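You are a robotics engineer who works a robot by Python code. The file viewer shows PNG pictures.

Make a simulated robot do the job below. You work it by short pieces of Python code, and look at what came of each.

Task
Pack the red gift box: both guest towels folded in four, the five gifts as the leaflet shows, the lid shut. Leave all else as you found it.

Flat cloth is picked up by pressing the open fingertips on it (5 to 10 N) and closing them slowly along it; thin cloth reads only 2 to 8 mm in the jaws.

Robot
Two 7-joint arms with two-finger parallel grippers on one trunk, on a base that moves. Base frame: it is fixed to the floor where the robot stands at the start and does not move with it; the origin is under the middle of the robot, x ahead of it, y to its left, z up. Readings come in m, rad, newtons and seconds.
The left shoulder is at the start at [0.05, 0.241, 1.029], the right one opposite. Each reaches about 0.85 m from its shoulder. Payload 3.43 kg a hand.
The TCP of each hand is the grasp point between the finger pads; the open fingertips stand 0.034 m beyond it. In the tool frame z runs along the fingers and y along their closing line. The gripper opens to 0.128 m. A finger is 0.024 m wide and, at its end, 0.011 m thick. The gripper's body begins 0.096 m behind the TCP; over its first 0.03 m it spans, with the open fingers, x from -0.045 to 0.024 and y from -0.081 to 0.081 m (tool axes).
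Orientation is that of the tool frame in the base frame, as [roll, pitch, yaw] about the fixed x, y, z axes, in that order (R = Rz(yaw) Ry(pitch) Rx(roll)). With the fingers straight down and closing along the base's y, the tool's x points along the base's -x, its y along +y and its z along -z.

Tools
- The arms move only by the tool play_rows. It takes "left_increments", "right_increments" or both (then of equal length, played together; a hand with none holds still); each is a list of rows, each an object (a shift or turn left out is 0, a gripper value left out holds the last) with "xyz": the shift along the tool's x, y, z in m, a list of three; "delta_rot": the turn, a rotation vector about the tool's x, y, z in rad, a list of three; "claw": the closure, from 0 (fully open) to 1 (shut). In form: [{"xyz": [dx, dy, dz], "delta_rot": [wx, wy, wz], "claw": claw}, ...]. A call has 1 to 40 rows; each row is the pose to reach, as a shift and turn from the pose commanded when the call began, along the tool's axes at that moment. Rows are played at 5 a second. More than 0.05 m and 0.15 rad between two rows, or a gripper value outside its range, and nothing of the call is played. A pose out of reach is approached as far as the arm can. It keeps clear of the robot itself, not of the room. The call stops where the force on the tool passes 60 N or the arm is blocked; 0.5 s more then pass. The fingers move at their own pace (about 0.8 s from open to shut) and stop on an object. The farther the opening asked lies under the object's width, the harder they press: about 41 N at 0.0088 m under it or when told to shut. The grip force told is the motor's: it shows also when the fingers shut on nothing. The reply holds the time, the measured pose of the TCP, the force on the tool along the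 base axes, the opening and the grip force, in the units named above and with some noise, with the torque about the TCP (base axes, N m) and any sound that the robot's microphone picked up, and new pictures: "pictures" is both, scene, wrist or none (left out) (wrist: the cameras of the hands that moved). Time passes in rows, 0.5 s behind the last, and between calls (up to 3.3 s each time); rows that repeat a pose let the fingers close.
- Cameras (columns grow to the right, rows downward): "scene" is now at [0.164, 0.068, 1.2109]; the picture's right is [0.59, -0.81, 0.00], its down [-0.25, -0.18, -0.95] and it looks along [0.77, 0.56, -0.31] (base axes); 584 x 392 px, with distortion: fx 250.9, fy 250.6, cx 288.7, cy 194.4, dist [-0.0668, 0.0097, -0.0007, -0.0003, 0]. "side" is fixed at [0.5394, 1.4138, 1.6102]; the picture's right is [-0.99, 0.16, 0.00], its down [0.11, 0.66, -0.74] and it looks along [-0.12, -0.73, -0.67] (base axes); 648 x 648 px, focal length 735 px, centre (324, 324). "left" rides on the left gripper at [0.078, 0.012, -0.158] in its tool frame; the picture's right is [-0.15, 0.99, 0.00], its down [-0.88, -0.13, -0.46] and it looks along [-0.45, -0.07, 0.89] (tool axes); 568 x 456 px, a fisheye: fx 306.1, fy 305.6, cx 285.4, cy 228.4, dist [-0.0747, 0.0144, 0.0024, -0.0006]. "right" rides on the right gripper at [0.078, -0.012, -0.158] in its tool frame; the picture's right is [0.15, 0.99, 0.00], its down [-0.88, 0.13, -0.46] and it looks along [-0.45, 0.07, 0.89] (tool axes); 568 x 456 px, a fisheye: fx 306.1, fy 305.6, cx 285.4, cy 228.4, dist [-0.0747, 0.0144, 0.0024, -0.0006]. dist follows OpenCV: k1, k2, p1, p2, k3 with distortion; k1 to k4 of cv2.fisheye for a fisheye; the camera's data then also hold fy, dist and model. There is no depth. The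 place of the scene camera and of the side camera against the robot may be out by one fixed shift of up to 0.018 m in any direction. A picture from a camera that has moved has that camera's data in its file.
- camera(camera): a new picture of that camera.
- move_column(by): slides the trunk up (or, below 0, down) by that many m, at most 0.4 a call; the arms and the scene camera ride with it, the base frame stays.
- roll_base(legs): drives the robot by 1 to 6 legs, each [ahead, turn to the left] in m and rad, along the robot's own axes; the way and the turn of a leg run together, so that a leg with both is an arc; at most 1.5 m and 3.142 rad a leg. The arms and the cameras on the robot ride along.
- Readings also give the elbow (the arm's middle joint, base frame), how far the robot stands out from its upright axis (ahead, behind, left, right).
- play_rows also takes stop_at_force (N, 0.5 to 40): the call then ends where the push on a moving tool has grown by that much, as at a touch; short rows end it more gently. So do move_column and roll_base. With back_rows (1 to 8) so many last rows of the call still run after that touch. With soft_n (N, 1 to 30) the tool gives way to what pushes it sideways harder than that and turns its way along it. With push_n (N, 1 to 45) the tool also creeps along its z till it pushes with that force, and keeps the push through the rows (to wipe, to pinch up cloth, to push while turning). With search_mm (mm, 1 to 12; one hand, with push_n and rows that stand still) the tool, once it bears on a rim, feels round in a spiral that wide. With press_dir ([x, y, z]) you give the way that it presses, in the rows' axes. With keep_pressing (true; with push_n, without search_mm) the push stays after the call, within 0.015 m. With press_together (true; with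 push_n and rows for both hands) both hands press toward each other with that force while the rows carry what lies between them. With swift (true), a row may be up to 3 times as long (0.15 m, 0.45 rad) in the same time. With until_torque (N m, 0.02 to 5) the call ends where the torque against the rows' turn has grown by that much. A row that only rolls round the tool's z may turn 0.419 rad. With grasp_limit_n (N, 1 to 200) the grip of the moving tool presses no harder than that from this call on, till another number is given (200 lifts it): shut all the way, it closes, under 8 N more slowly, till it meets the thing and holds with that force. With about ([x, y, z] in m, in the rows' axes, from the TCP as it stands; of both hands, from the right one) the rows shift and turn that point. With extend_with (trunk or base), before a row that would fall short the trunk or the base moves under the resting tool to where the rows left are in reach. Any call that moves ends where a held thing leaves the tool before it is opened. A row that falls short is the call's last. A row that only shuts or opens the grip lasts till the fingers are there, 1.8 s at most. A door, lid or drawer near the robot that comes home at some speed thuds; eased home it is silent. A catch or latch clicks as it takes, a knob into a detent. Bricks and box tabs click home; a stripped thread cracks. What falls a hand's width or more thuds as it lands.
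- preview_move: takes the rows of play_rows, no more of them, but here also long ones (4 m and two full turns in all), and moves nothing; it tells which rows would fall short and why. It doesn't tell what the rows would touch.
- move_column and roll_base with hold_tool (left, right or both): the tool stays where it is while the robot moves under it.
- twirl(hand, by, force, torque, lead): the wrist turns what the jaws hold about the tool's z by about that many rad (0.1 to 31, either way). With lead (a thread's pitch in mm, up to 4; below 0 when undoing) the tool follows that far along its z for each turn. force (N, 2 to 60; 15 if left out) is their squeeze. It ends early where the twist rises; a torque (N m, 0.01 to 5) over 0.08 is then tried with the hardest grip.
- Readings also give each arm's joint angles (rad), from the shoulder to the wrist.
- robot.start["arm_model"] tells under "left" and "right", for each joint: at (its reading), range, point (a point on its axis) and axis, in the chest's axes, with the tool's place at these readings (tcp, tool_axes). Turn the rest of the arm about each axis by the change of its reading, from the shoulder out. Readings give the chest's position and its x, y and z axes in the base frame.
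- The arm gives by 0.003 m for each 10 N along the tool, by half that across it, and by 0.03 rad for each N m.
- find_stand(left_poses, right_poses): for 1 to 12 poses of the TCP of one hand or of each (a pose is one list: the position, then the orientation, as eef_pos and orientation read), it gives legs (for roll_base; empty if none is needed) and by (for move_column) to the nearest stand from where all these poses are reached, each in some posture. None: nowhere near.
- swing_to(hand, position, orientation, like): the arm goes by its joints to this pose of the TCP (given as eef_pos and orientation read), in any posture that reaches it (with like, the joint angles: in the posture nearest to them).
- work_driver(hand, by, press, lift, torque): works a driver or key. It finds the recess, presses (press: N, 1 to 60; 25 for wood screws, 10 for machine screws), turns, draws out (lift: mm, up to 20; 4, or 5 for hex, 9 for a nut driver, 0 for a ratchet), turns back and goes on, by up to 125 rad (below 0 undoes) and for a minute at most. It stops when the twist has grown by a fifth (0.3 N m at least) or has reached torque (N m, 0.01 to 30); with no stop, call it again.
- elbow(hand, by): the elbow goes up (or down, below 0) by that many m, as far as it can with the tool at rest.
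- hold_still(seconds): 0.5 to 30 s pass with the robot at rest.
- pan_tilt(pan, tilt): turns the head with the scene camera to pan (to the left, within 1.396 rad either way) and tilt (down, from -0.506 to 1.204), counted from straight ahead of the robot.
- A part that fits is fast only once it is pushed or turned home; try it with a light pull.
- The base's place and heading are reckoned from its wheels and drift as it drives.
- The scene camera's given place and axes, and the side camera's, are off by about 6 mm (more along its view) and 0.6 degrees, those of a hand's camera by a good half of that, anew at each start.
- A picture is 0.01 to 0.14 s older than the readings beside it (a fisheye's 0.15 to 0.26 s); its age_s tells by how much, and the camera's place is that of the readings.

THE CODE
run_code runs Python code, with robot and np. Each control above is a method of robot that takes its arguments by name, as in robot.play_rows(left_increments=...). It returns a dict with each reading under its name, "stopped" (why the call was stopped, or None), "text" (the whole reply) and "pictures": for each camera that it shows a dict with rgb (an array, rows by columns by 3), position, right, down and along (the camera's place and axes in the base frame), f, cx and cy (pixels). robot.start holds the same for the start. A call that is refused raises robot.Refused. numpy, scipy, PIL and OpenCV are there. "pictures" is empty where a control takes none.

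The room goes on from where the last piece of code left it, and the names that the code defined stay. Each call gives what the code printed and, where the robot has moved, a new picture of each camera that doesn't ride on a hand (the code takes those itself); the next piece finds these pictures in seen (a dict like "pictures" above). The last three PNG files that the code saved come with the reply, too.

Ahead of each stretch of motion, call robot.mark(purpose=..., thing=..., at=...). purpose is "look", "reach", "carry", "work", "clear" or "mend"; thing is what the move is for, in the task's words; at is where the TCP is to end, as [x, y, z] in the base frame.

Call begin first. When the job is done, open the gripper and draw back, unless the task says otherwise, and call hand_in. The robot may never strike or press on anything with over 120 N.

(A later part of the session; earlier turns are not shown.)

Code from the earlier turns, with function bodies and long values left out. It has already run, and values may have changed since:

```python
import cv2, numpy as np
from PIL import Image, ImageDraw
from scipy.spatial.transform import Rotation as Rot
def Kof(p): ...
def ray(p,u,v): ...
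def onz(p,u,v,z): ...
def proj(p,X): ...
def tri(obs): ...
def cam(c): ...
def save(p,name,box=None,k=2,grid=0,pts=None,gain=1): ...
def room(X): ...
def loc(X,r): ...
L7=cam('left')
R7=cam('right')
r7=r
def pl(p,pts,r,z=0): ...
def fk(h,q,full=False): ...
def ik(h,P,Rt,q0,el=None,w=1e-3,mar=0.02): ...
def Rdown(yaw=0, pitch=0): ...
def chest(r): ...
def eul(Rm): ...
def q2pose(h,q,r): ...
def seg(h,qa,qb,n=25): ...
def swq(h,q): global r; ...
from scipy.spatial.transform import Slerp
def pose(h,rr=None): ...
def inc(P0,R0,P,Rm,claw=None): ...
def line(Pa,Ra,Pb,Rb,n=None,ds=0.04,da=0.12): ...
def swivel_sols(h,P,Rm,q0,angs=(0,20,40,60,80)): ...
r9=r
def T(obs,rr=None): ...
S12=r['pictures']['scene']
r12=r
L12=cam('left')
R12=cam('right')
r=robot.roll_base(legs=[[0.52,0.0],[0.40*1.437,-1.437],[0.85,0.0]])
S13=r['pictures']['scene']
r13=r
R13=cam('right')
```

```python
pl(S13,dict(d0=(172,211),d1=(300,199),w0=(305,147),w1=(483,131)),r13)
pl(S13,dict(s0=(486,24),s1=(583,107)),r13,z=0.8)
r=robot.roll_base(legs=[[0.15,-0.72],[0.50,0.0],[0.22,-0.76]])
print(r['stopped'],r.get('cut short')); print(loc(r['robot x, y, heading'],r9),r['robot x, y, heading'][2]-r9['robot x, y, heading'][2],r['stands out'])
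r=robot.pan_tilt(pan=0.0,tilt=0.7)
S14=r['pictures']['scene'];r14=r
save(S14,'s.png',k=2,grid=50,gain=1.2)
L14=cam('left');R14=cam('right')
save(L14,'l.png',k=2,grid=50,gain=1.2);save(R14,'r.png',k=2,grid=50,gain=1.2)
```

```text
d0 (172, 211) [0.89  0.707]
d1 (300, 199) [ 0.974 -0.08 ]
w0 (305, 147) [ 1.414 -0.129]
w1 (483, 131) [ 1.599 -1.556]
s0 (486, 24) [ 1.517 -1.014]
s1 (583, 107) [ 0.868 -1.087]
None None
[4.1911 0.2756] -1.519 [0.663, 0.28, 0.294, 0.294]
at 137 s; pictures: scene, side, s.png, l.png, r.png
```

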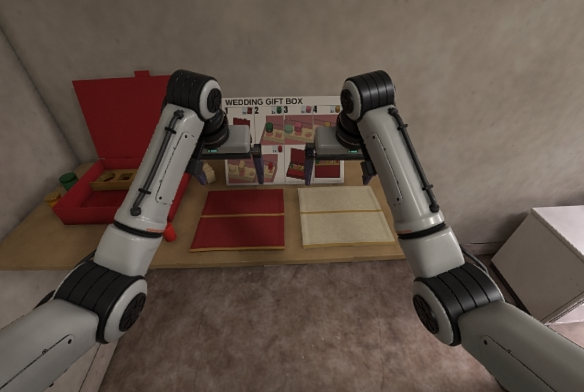

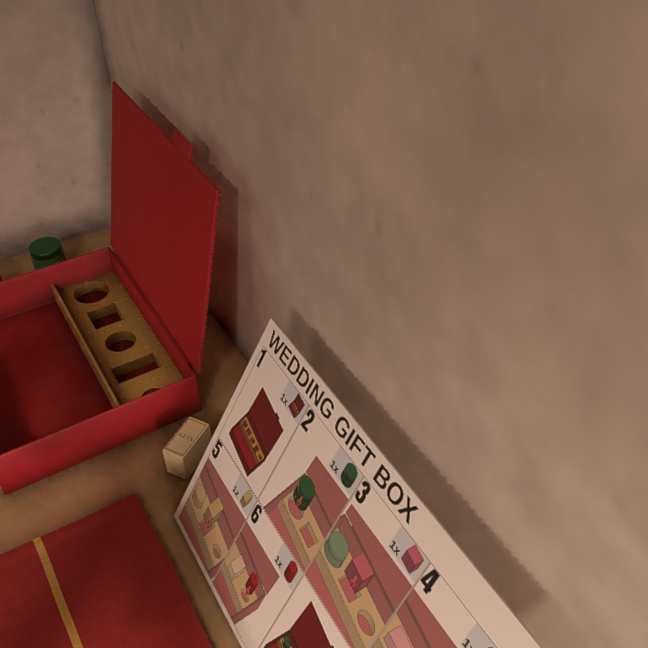

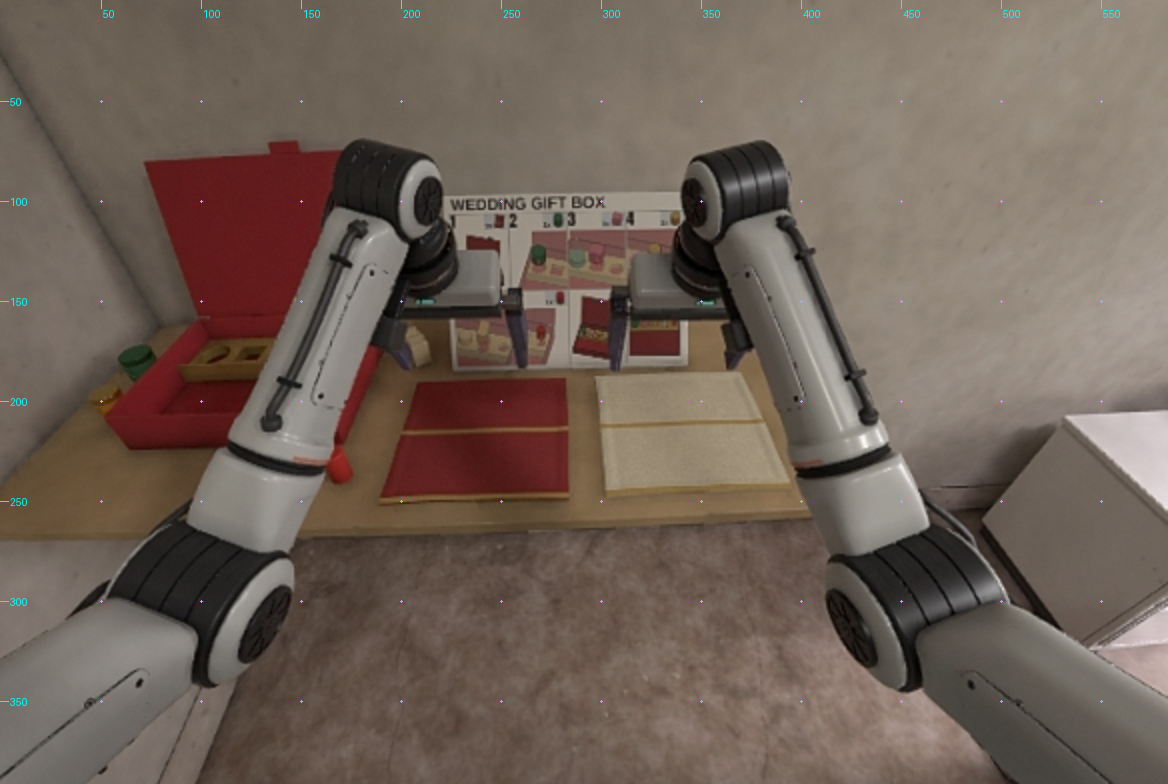

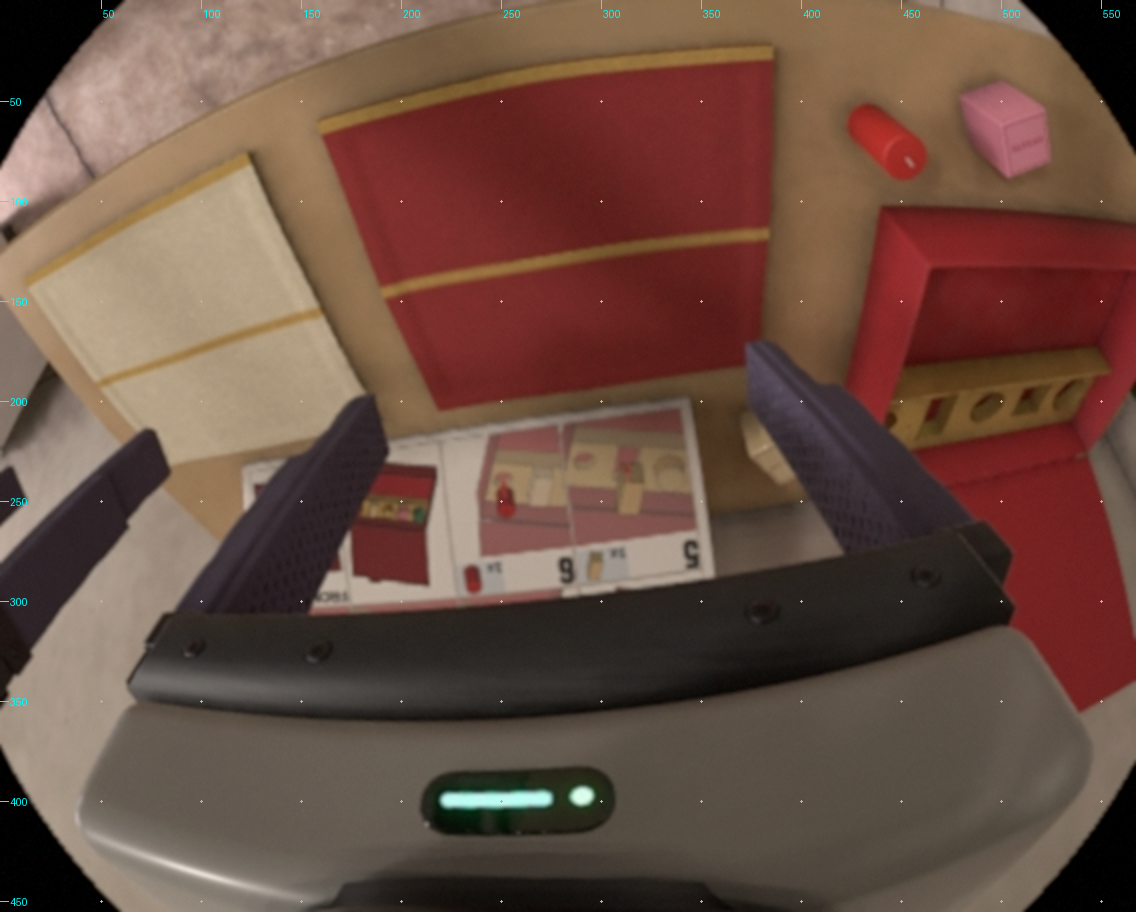

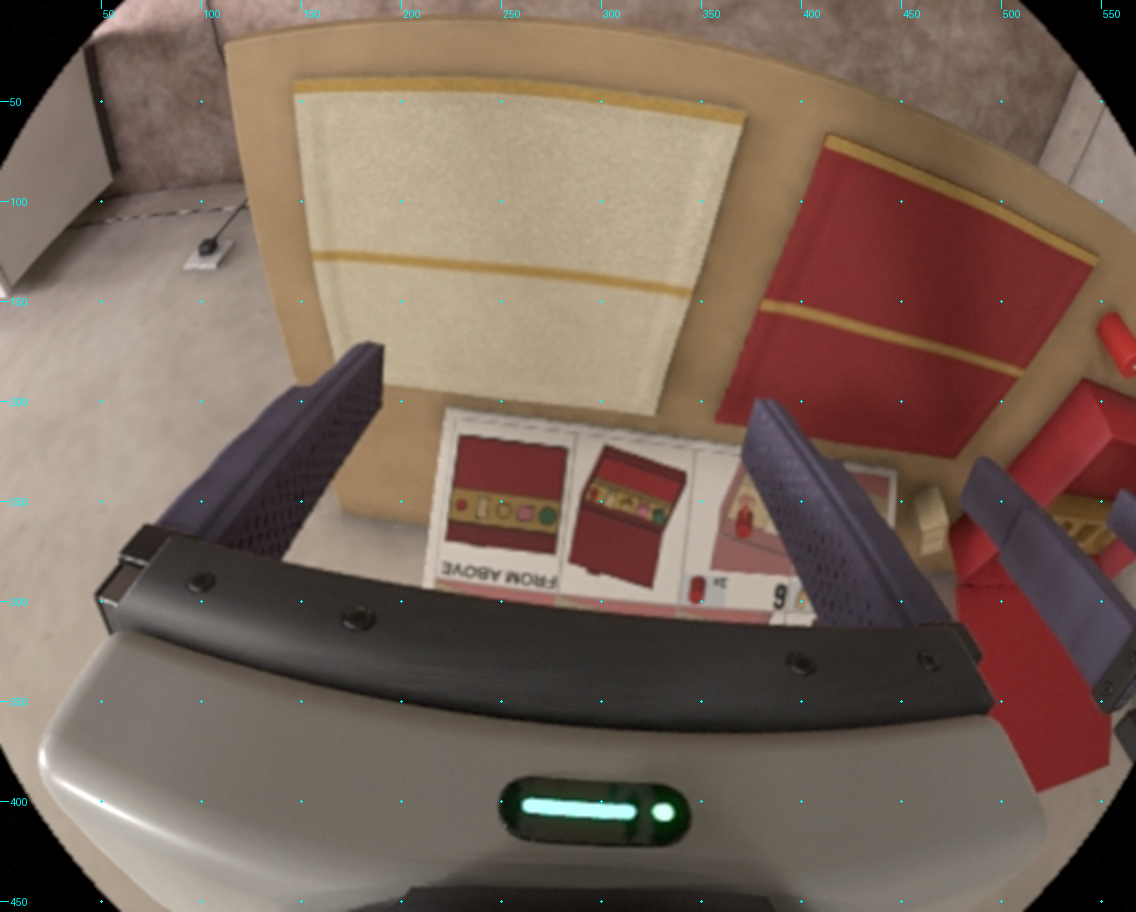

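```python
def avg(c,n=6):
    ps=[cam(c) for _ in range(n)]
    p=dict(ps[-1]); p['rgb']=np.mean([q['rgb'] for q in ps],0).round().astype(np.uint8); return p
S14=avg('scene');L14=avg('left');R14=avg('right');SDa=avg('side')
print(S14['position'],L14['position'],R14['position'])
save(S14,'s.png',box=(30,60,230,270),k=6,grid=20,gain=1.4)
save(S14,'s2.png',box=(180,85,410,270),k=6,grid=20,gain=1.3)
save(L14,'l.png',box=(360,10,568,260),k=5,grid=20,gain=1.3)
```

```text
[1.0542 1.3107 1.3585] [0.8096 1.0566 1.1302] [0.7023 1.3115 1.1279]
at 137 s; pictures: s.png, s2.png, l.png
```

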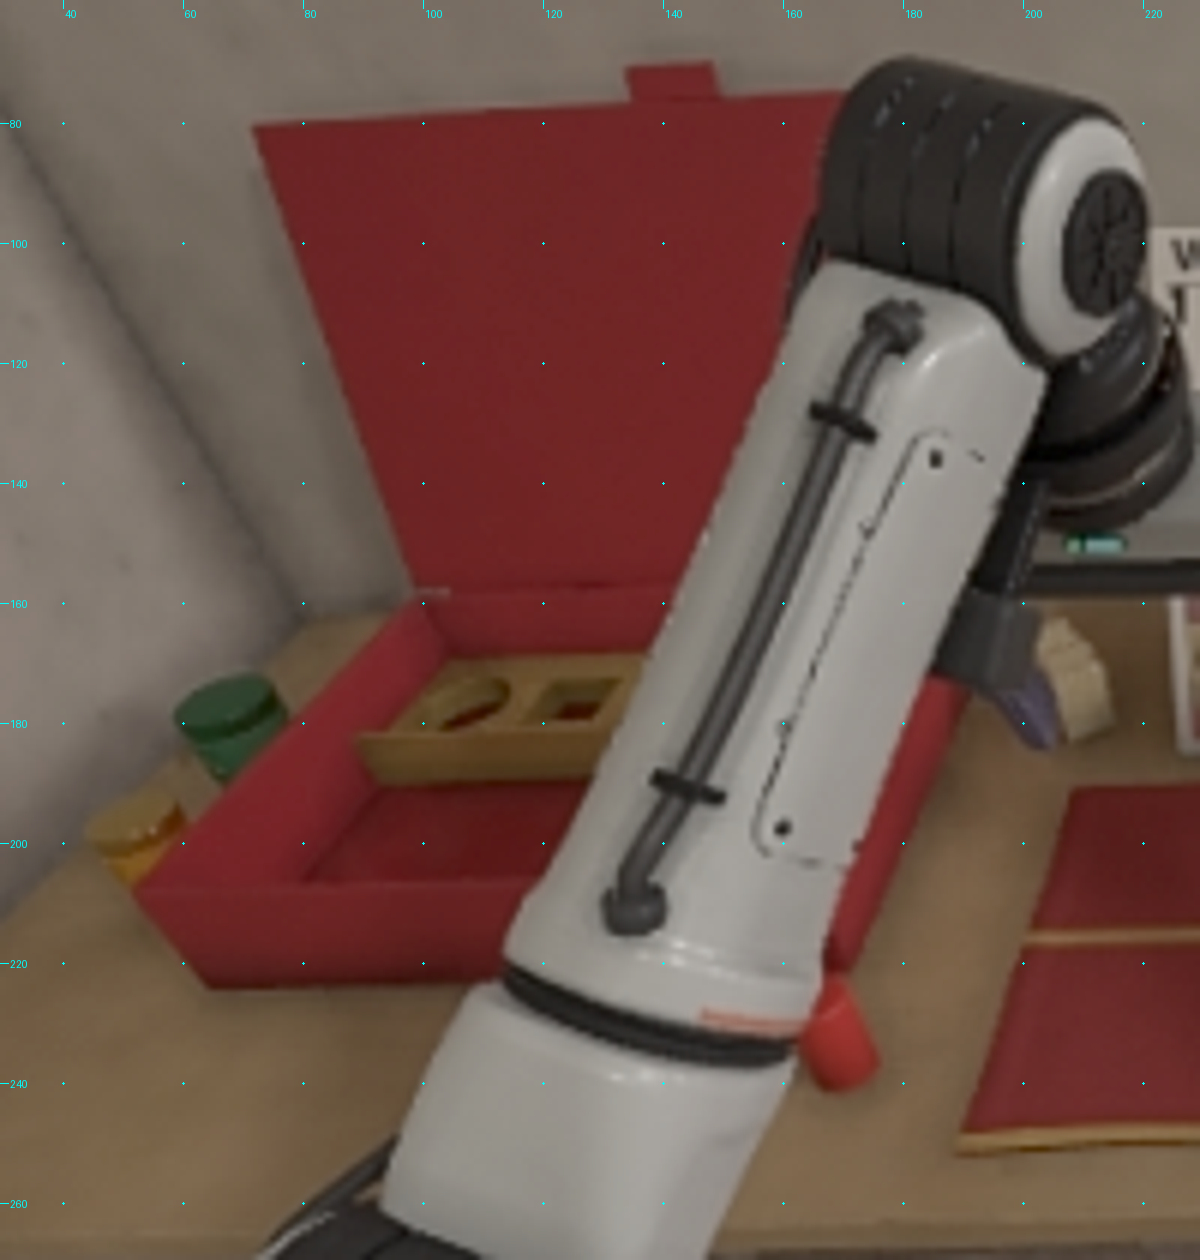

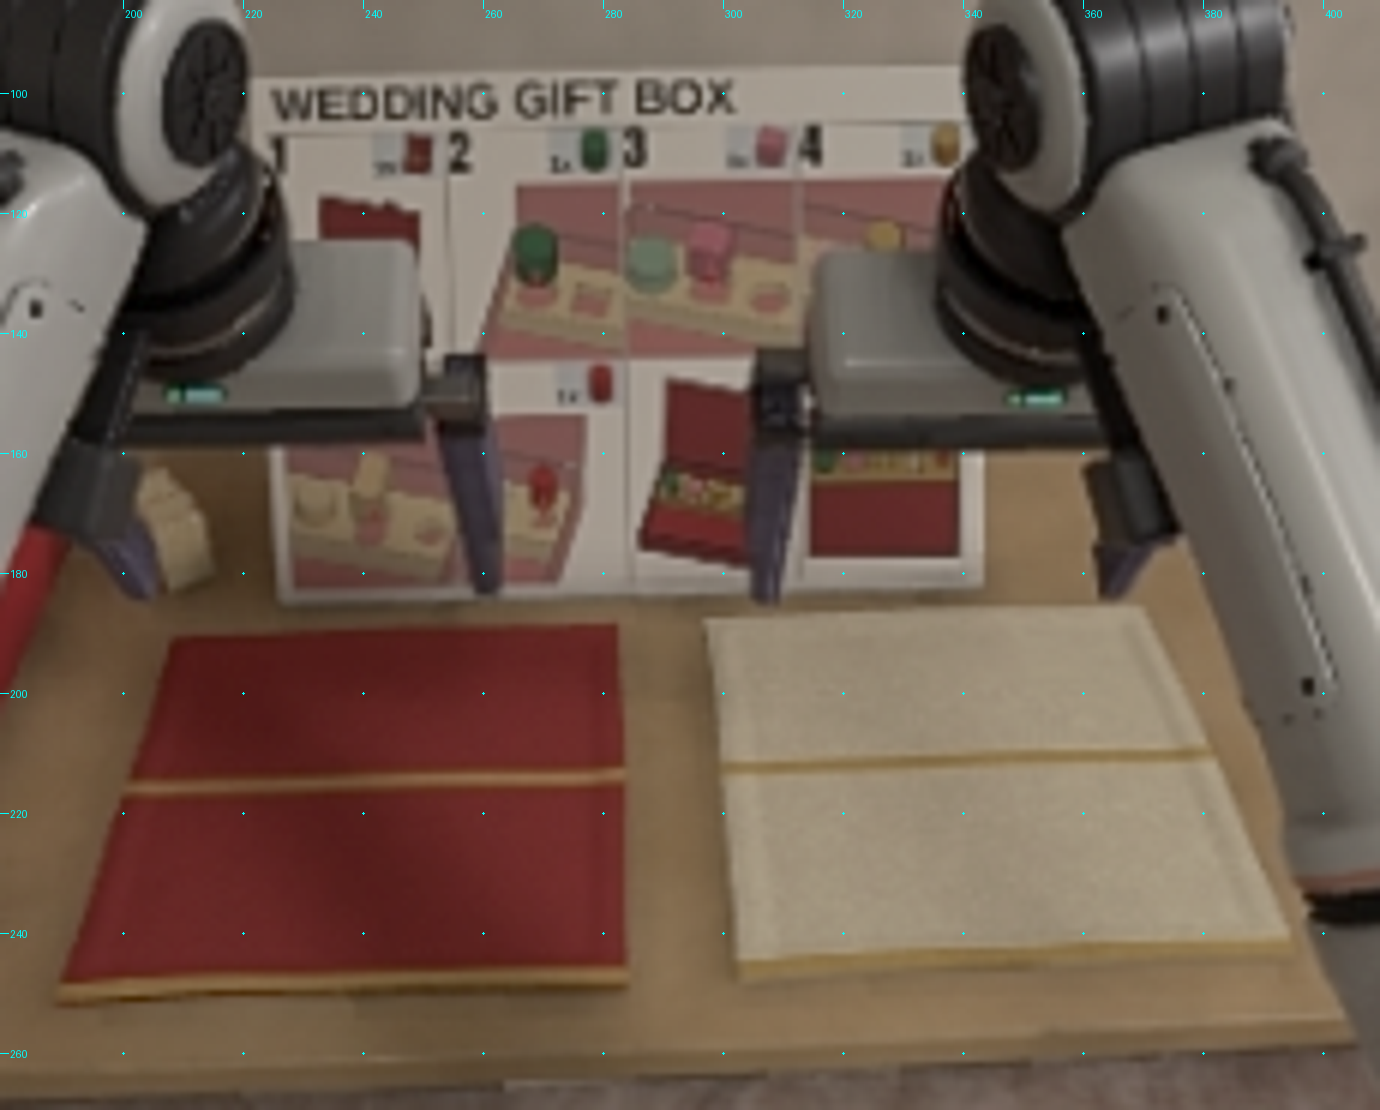

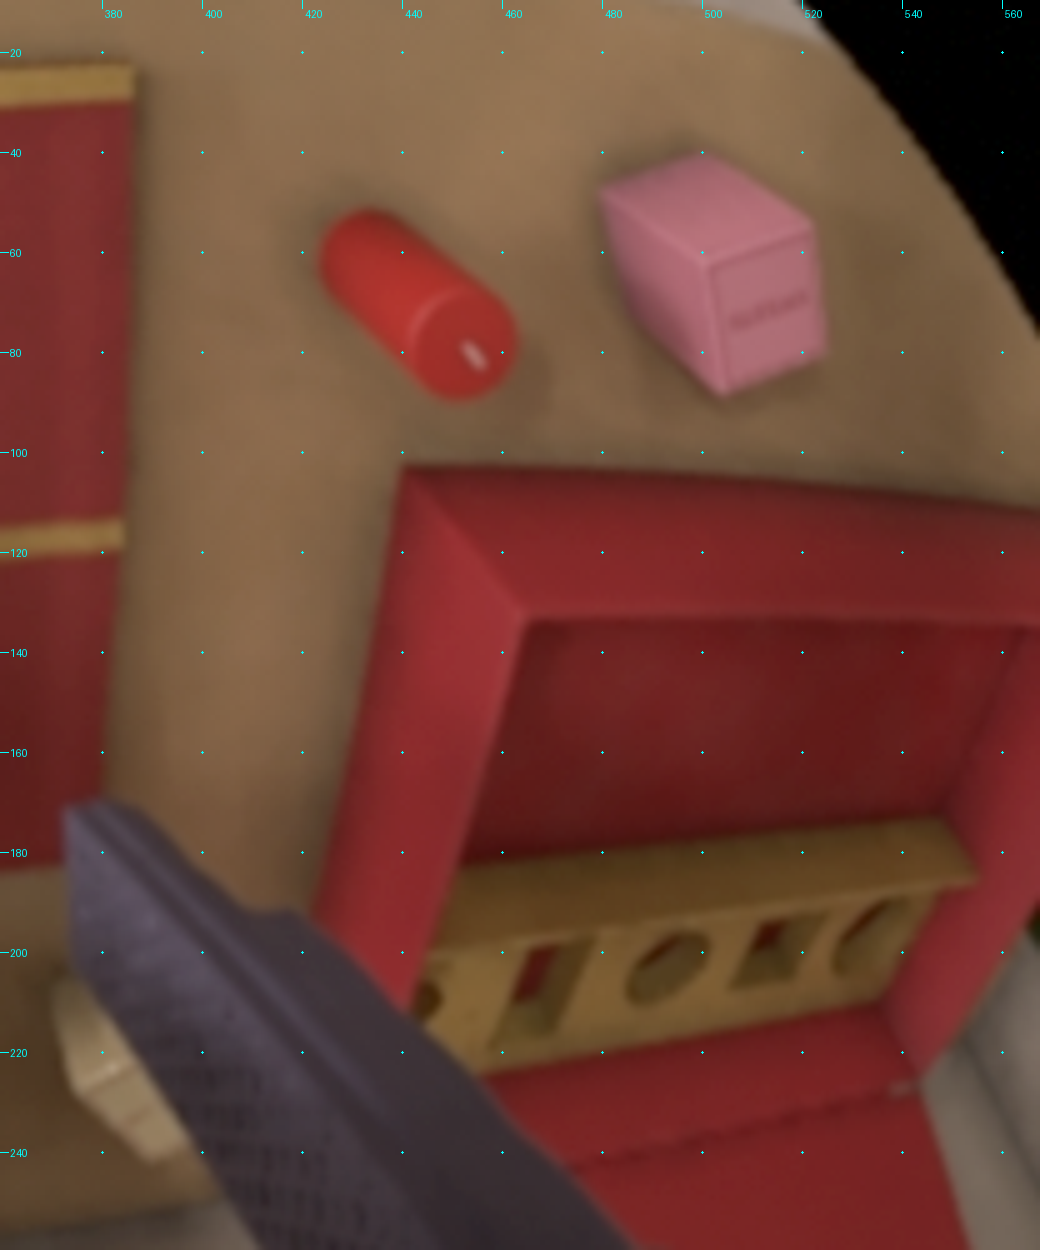

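```python
OB={
'red_nl':[(S14,189,251.5),(L14,386.5,22.5),(R14,549,129)],
'red_nr':[(S14,284,248.5),(L14,159,59),(R14,413,66)],
'red_fr':[(S14,282.5,188.5),(L14,219,204),(R14,357,210)],
'red_fl':[(S14,208,190.7),(R14,477,229)],
'cr_nl':[(S14,302.5,247.5),(L14,123,75),(R14,372,55)],
'cr_nr':[(S14,395,243.5),(L14,13,139),(R14,146,39.5)],
'cr_fl':[(S14,297,187.5),(R14,327,207)],
'leaf_br':[(S14,343.5,182),(R14,222,203)],
'leaf_bl':[(S14,226,185),(L14,345,198),(R14,448,234)],
'box_nr_top':[(L14,464.5,132.5),(R14,555,221)],
'box_nr_bot':[(L14,440,102.5),(R14,542,189)],
'box_fl_top':[(S14,98.5,158.5),(L14,543,226.5)],
'div_l':[(S14,88.7,182),(L14,555,185)],
'lid_tl':[(S14,71.5,80.5),(R14,554,381)],
}
for k,o in OB.items(): print(k,T(o,r14))
```

```text
red_nl (array([0.579, 0.262, 0.805]), [[2.2, 1.4], [3.7, 2.3], [1.4, 0.8]])
red_nr (array([0.585, 0.003, 0.809]), [[2.7, 2.4], [1.4, 3.6], [5.9, 2.9]])
red_fr (array([0.841, 0.01 , 0.809]), [[3.0, 2.1], [3.0, 2.7], [3.8, 2.1]])
red_fl (array([0.86 , 0.288, 0.788]), [[0.2, 1.1], [0.0, 2.0]])
cr_nl (array([ 0.587, -0.047,  0.812]), [[2.9, 2.3], [0.9, 3.1], [6.7, 3.2]])
cr_nr (array([ 0.593, -0.295,  0.819]), [[1.6, 2.3], [-1.8, 3.7], [6.3, 1.4]])
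cr_fl (array([ 0.886, -0.034,  0.778]), [[0.6, 2.0], [0.7, 4.3]])
leaf_br (array([ 0.9  , -0.211,  0.791]), [[2.0, 2.3], [3.4, 5.4]])
leaf_bl (array([0.875, 0.215, 0.799]), [[2.6, 1.7], [4.2, 1.7], [1.2, 1.4]])
box_nr_top (array([0.695, 0.345, 0.874]), [[0.2, 3.6], [0.7, -2.5]])
box_nr_bot (array([0.688, 0.34 , 0.808]), [[0.1, 1.1], [0.2, -0.8]])
box_fl_top (array([1.037, 0.794, 0.822]), [[0.0, -0.1], [-0.0, -0.2]])
div_l (array([0.891, 0.752, 0.806]), [[0.2, 0.8], [0.3, 1.2]])
lid_tl (array([1.043, 0.745, 1.136]), [[0.2, -0.8], [0.4, -0.9]])
at 137 s; pictures: none, as the robot has not moved
```

```python
class Fr:
    def __init__(s,x,y,h): s.o=np.array([x,y,0.]); s.R=Rot.from_euler('z',h).as_matrix(); s.h=h
    def b(s,P): return np.array(P,float)@s.R.T+s.o
    def w(s,P): return (np.array(P,float)-s.o)@s.R
W=Fr(*r14['robot x, y, heading'])
def ortho(p,xr,yr,z,res=0.001,F=None,gain=1.3,grid=0.05,name=None,marks=()):
    F=F or W
    xs=np.arange(xr[1],xr[0],-res); ys=np.arange(yr[1],yr[0],-res)
    X,Y=np.meshgrid(xs,ys,indexing='ij'); P=np.stack([X.ravel(),Y.ravel(),np.full(X.size,z)],1)
    uv=proj(p,F.b(P)).reshape(X.shape+(2,)).astype(np.float32)
    a=cv2.remap(p['rgb'],uv[...,0],uv[...,1],cv2.INTER_CUBIC)
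    a=(255*(a/255.)**(1/gain)).astype(np.uint8)
    im=Image.fromarray(a); d=ImageDraw.Draw(im)
    if grid:
        gx=np.arange(np.ceil(xr[0]/grid),np.floor(xr[1]/grid)+1)*grid; gy=np.arange(np.ceil(yr[0]/grid),np.floor(yr[1]/grid)+1)*grid
        for x in gx:
            v=(xr[1]-x)/res; d.text((2,v-5),'%.2f'%x,fill=(0,255,255))
            for y in gy:
                u=(yr[1]-y)/res; d.line([u-2,v,u+2,v],fill=(0,255,255)); d.line([u,v-2,u,v+2],fill=(0,255,255))
        for y in gy: d.text(((yr[1]-y)/res-10,2),'%.2f'%y,fill=(0,255,255))
    for m in marks:
        u=(yr[1]-m[1])/res;v=(xr[1]-m[0])/res; d.line([u-6,v,u+6,v],fill=(0,255,0)); d.line([u,v-6,u,v+6],fill=(0,255,0))
    if name: im.save(name)
    return im
def stack(ims,name,vert=True):
    if vert:
        o=Image.new('RGB',(max(i.width for i in ims),sum(i.height for i in ims)));y=0
        for i in ims:o.paste(i,(0,y));y+=i.height
    else:
        o=Image.new('RGB',(sum(i.width for i in ims),max(i.height for i in ims)));x=0
        for i in ims:o.paste(i,(x,0));x+=i.width
    o.save(name)
stack([ortho(p,(0.5,0.95),(-0.4,0.9),0.803) for p in (S14,L14,R14)],'o.png')
a_=np.rot90(R14['rgb'][190:320,200:460],2); save(a_,'leaf.png',k=5,gain=1.2)
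save(SDa,'sd.png',box=(0,220,480,648),k=2.6,gain=1.3,grid=20)
```

```text
at 137 s; pictures: o.png, leaf.png, sd.png
```

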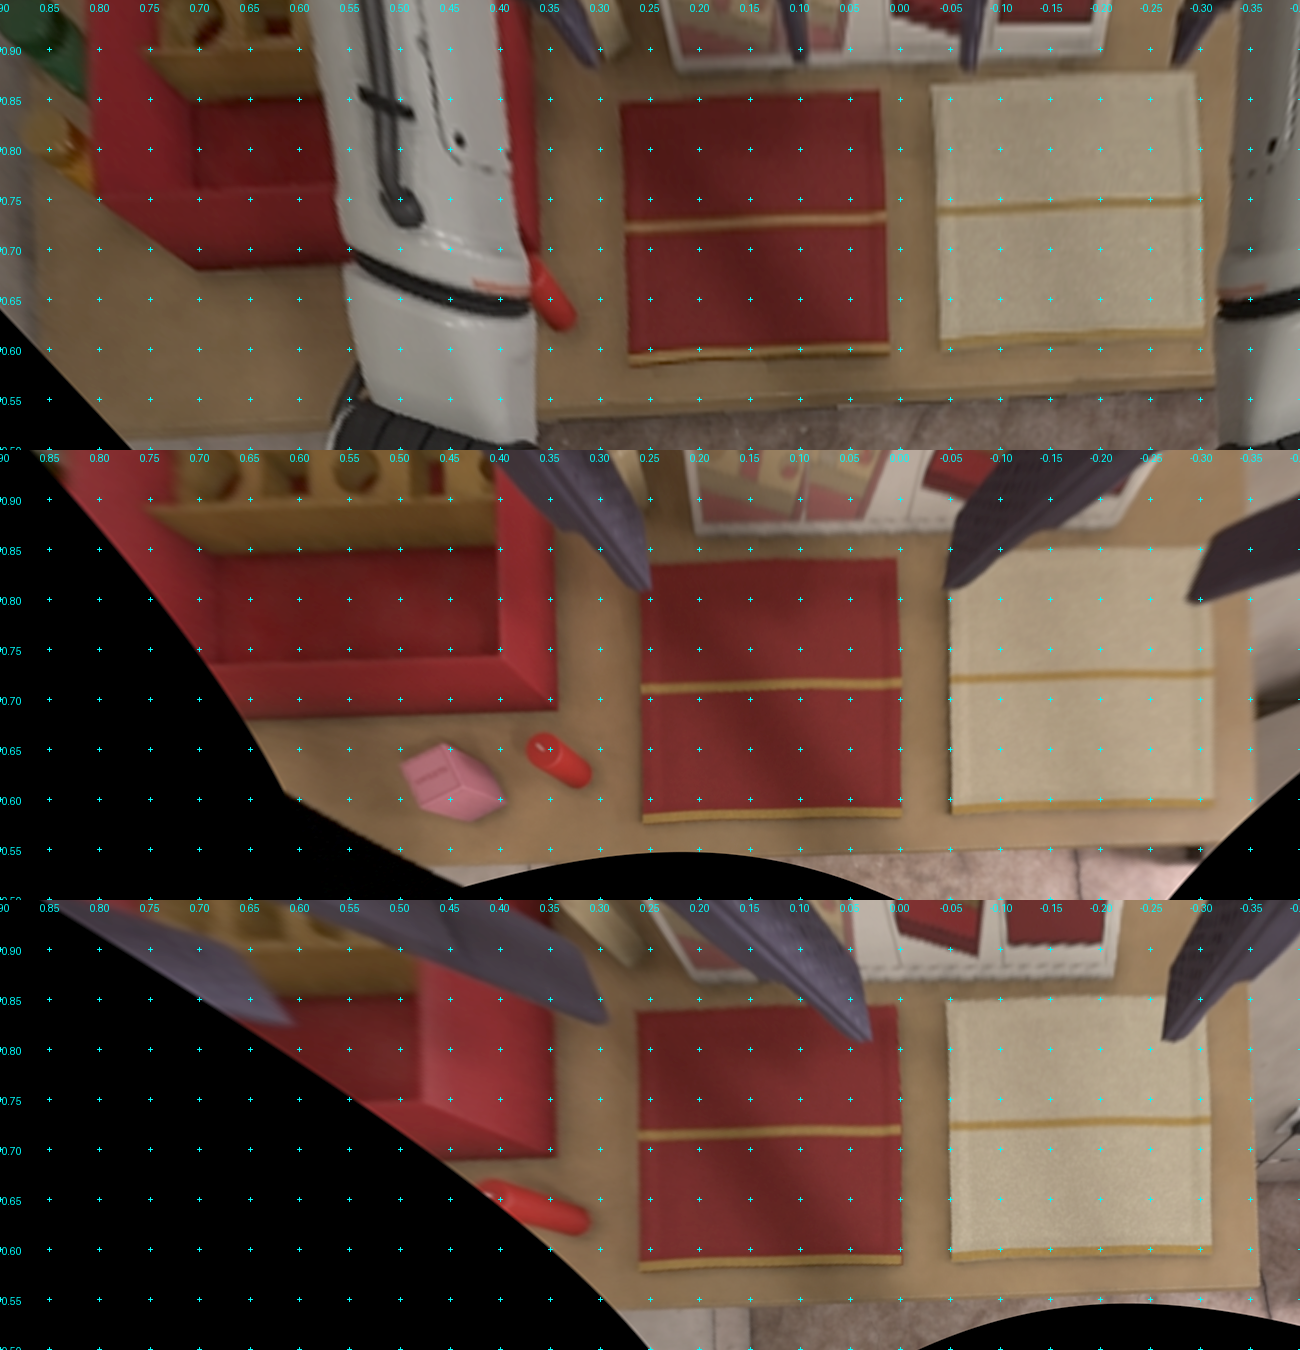

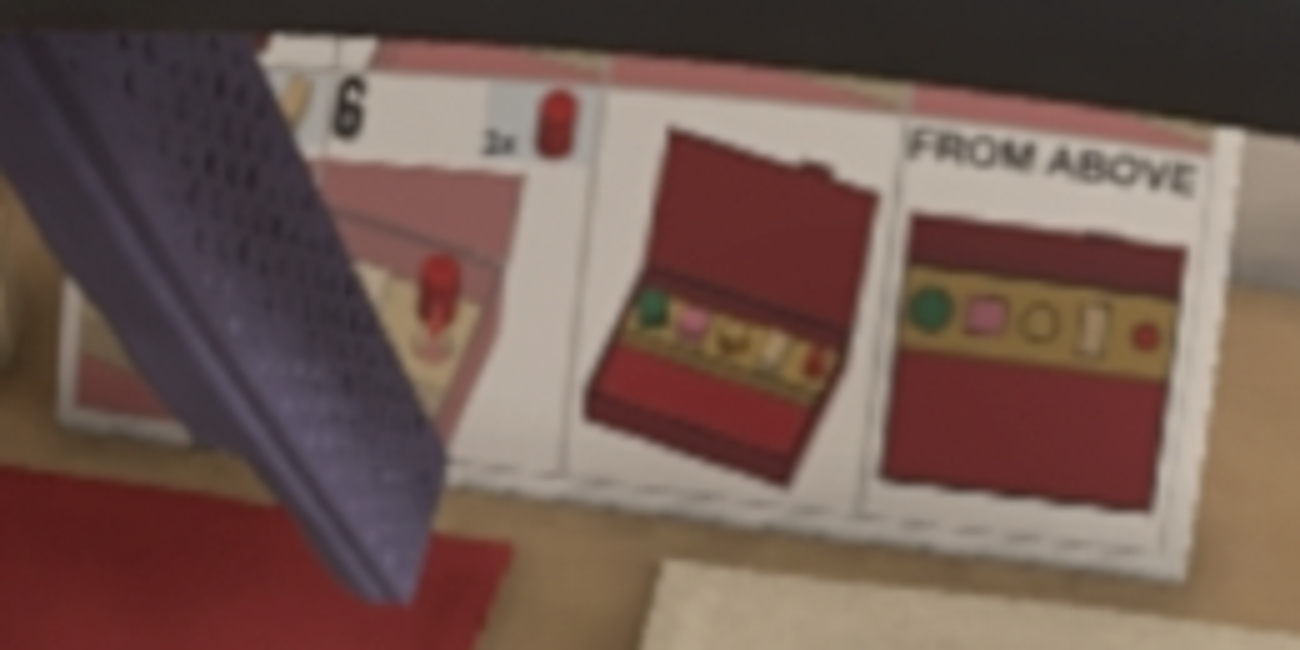

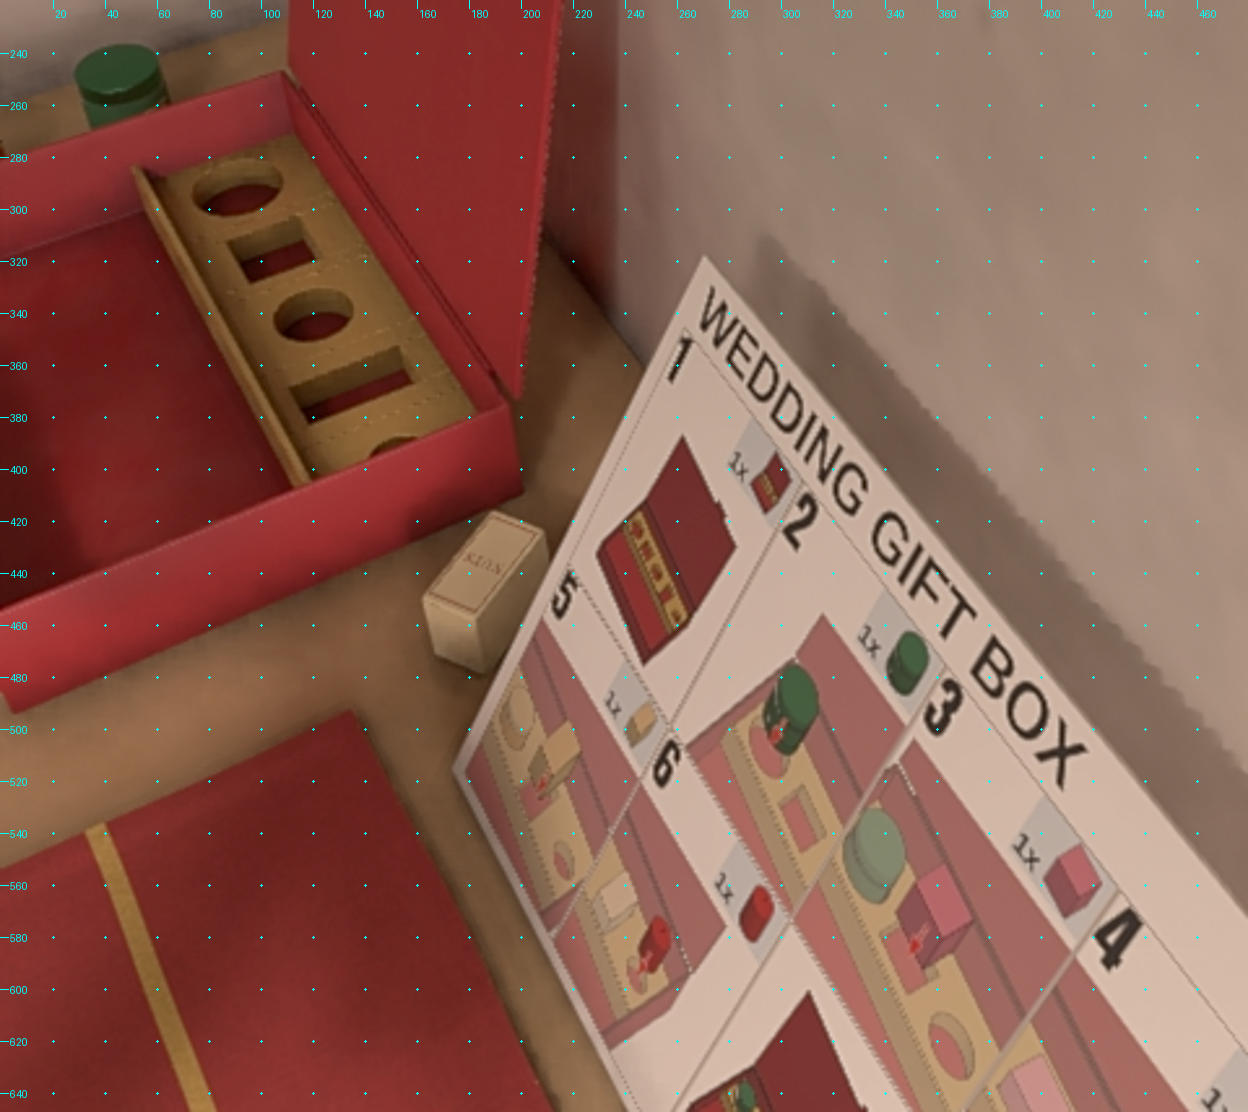

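```python
def claw_of(w): return float(np.clip(1-w/0.128,0,1))
def Rw(yaw=0,pitch=0,roll=0):
    # fingers down, turned by yaw; then leaned: pitch>0 fingers point ahead (+x), roll>0 fingers point left (+y)
    return Rot.from_euler('x',roll).as_matrix()@Rot.from_euler('y',-pitch).as_matrix()@Rot.from_euler('z',yaw).as_matrix()@np.diag([-1.,1,-1])
def wpose(h,F=None,rr=None):
    F=F or W; P,Rm=pose(h,rr); return F.w(P),F.R.T@Rm
def dense(h,wps,v,w,sm):
    P,Rm=wpose(h); Ps=[P];Rs=[Rm];Cs=[None]
    for wp in wps:
        Ps.append(np.array(wp[0],float) if wp[0] is not None else Ps[-1]); Rs.append(wp[1] if len(wp)>1 and wp[1] is not None else Rs[-1]); Cs.append(wp[2] if len(wp)>2 else None)
    cost=[max(np.linalg.norm(Ps[i+1]-Ps[i])/v,np.linalg.norm(Rot.from_matrix(Rs[i].T@Rs[i+1]).as_rotvec())/w,1e-3) for i in range(len(wps))]
    s=np.r_[0,np.cumsum(cost)]; N=400; ss=np.linspace(0,s[-1],N)
    D=np.stack([np.interp(ss,s,np.array(Ps)[:,k]) for k in range(3)],1)
    Q=Slerp(s,Rot.from_matrix(Rs))(np.clip(ss,0,s[-1])).as_quat()
    for i in range(1,N):
        if Q[i]@Q[i-1]<0: Q[i]*=-1
    m=int(min(sm/s[-1]*N,N/2-2))
    if m>0 and len(wps)>1:
        def smo(A):
            B=np.vstack([2*A[0]-A[m:0:-1],A,2*A[-1]-A[-2:-m-2:-1]]); k=np.ones(2*m+1)/(2*m+1)
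            return np.stack([np.convolve(B[:,j],k,'valid') for j in range(A.shape[1])],1)
        D=smo(D);Q=smo(Q)
    return s,ss,D,Q,Cs
def ease(n):
    if n<4: return np.arange(1,n+1)/n
    v=np.ones(n); v[0]=0.5; v[-1]=0.4
    if n>=7: v[0]=0.4;v[1]=0.8;v[-2]=0.7;v[-1]=0.3
    return np.cumsum(v)/v.sum()
def plan(v=0.04,w=0.13,sm=0.8,n=None,hold=0,**hw):
    ds={h:dense(h,wps,v,w,sm) for h,wps in hw.items()}
    tot=max(d[0][-1] for d in ds.values())
    if n is None:
        n=max(1,int(np.ceil(tot)))
        while n>=4 and np.diff(np.r_[0,ease(n)]).max()*tot>1.0: n+=1
    out={}
    for h,(s,ss,D,Q,Cs) in ds.items():
        P0_,R0_=wpose(h); rows=[]
        for t in ease(n):
            x=t*s[-1]; P=np.array([np.interp(x,ss,D[:,k]) for k in range(3)]); q=np.array([np.interp(x,ss,Q[:,k]) for k in range(4)])
            i=min(np.searchsorted(s,x-1e-9),len(Cs)-1); cl=[c for c in Cs[:i+1] if c is not None]
            rows.append(inc(P0_,R0_,P,Rot.from_quat(q).as_matrix(),cl[-1] if cl else None))
        out[h+'_increments']=rows+[dict(rows[-1]) for _ in range(hold)]
    return out
def st(hs=('left','right')):
    ex=[k for k in r if k not in BASEKEYS]
    print('t',r['time_s'],'stopped',r['stopped'],{k:r[k] for k in ex})
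    for h in hs:
        P,Rm=wpose(h); z=Rm[:,2]
        print(' ',h,'P',P.round(4),'yaw %.3f'%np.arctan2(-Rm[1,0],-Rm[0,0]),'z',z.round(3),'w',r[h+'_gripper_width'],'gf',r[h+'_gripper_force'],'F',(np.array(r[h+'_ft_force'])@W.R).round(1),'q',np.round(r[h+'_joint angles'],2),'el',W.w(r[h+'_elbow']).round(2))
BASEKEYS=set(r14.keys())|{'pictures'}
def play(kw,quiet=False,**o):
    global r
    r=robot.play_rows(**kw,**o)
    if not quiet: st([k.split('_')[0] for k in kw])
    return r
def prev(kw):
    t=robot.preview_move(**kw)['text']; print(len(list(kw.values())[0]),'rows:',t); return t
def mark(purpose,thing,at): robot.mark(purpose=purpose,thing=thing,at=W.b(at).tolist())
kw=plan(left=[([0.38,0.116+0.085,0.97],Rw(-np.pi/2),claw_of(0.05))],right=[([0.38,0.116-0.085,0.97],Rw(np.pi/2),claw_of(0.05))])
prev(kw)
```

```text
15 rows: every row is in reach
at 137 s; pictures: scene, side
```

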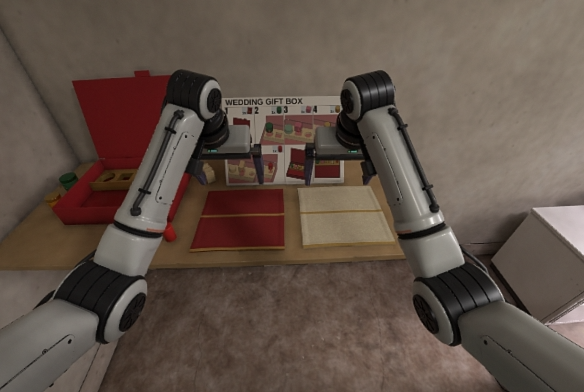

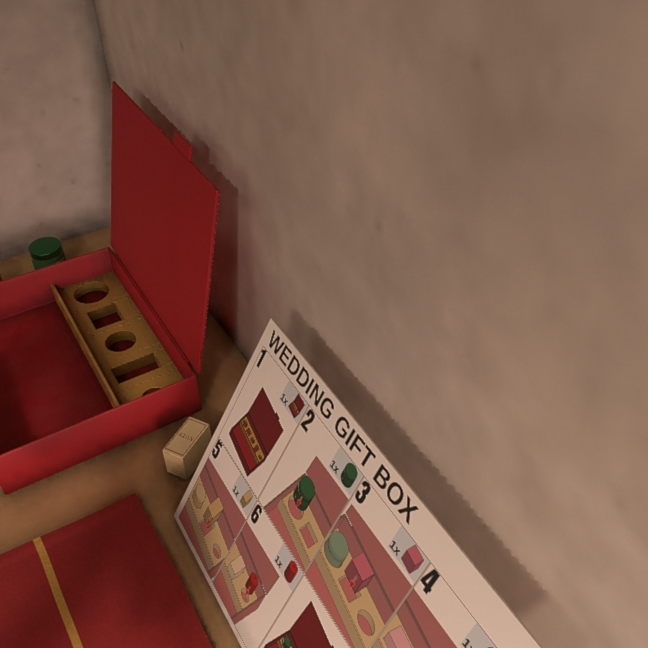

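```python
print('trunk dot',T([(L7,187,71),(R7,328,6)],r7))
for z in (0.65,0.8,0.95,1.05): print(z,[loc(onz(L7,*uv,z),r7).round(3) for uv in [(165,85),(130,97),(60,128),(0,150)]])
mark("reach","the red guest towel",[0.712,0.216,0.97])
play(kw)
```

```text
trunk dot (array([0.103, 0.088, 0.72 ]), [[0.1, 0.1], [-0.1, -0.2]])
0.65 [array([0.112, 0.005]), array([ 0.112, -0.097]), array([ 0.112, -0.368]), array([ 0.066, -0.74 ])]
0.8 [array([0.127, 0.065]), array([ 0.126, -0.015]), array([ 0.126, -0.228]), array([ 0.09, -0.52])]
0.95 [array([0.141, 0.125]), array([0.141, 0.067]), array([ 0.141, -0.088]), array([ 0.114, -0.3  ])]
1.05 [array([0.15 , 0.165]), array([0.15 , 0.121]), array([0.15 , 0.005]), array([ 0.131, -0.154])]
t 140.5 stopped None {"left joints allow a turn about the tool's z of": [2.618, -3.316], "right joints allow a turn about the tool's z of": [2.967, -2.967]}
  left P [0.3792 0.201  0.9697] yaw -1.568 z [-0.    -0.003 -1.   ] w 0.0498 gf 0.0 F [ 0.2  1.1 -0.2] q [ 1.06  0.83 -1.02  2.11  1.35 -1.88 -0.41] el [0.24 0.46 1.12]
  right P [0.3784 0.0316 0.972 ] yaw 1.568 z [ 0.003 -0.    -1.   ] w 0.0502 gf 0.1 F [-0.7 -0.7 -0.6] q [ 1.21  0.09 -1.23  1.71  1.23 -1.9  -0.07] el [ 0.34 -0.25  1.12]
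at 140 s; pictures: scene, side
```

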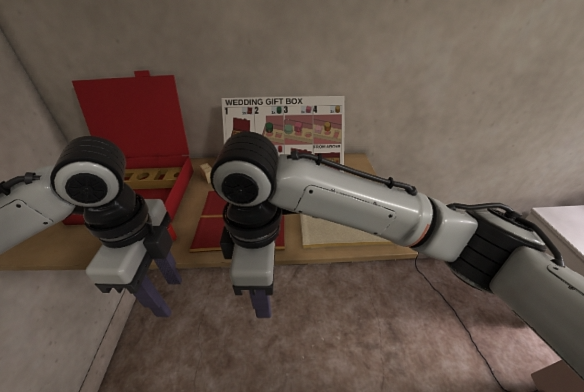

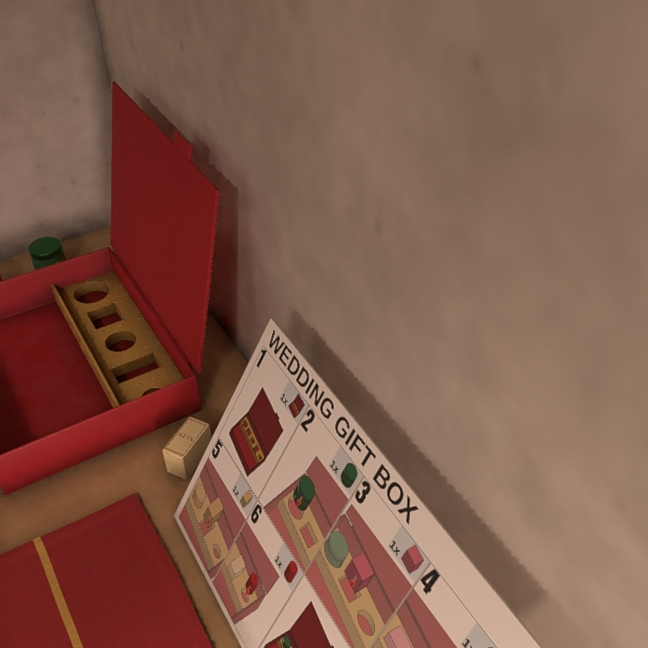

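```python
r=robot.roll_base(legs=[[0.335,0.028]])
print(r['stopped'],r.get('cut short'),loc(r['robot x, y, heading'],r14),r['robot x, y, heading'][2]-W.h)
r=robot.pan_tilt(pan=0.1,tilt=0.95)
W14=W
o_=W14.b([0.335,0.005,0]); W=Fr(o_[0],o_[1],W14.h+0.028)
st()
S15=avg('scene',3);L15=avg('left',3);R15=avg('right',3);r15=r
stack([ortho(p,(0.15,0.65),(-0.4,0.6),0.803) for p in (S15,L15,R15)],'o.png')
save(L15,'l.png',k=2,grid=50,gain=1.2);save(R15,'r.png',k=2,grid=50,gain=1.2)
```

```text
None None [0.3361 0.0046] 0.028999999999999915
t 144.1 stopped None {}
  left P [0.3809 0.2029 0.9686] yaw -1.564 z [-0.004 -0.001 -1.   ] w 0.0498 gf 0.1 F [-0.4 -0.1  0.5] q [ 1.06  0.83 -1.02  2.11  1.35 -1.88 -0.41] el [0.25 0.46 1.12]
  right P [0.383  0.0331 0.9709] yaw 1.569 z [ 0.002  0.002 -1.   ] w 0.0502 gf 0.0 F [ 0.6  0.5 -0.4] q [ 1.21  0.09 -1.23  1.71  1.23 -1.9  -0.07] el [ 0.35 -0.25  1.12]
at 144 s; pictures: scene, side, o.png, l.png, r.png
```

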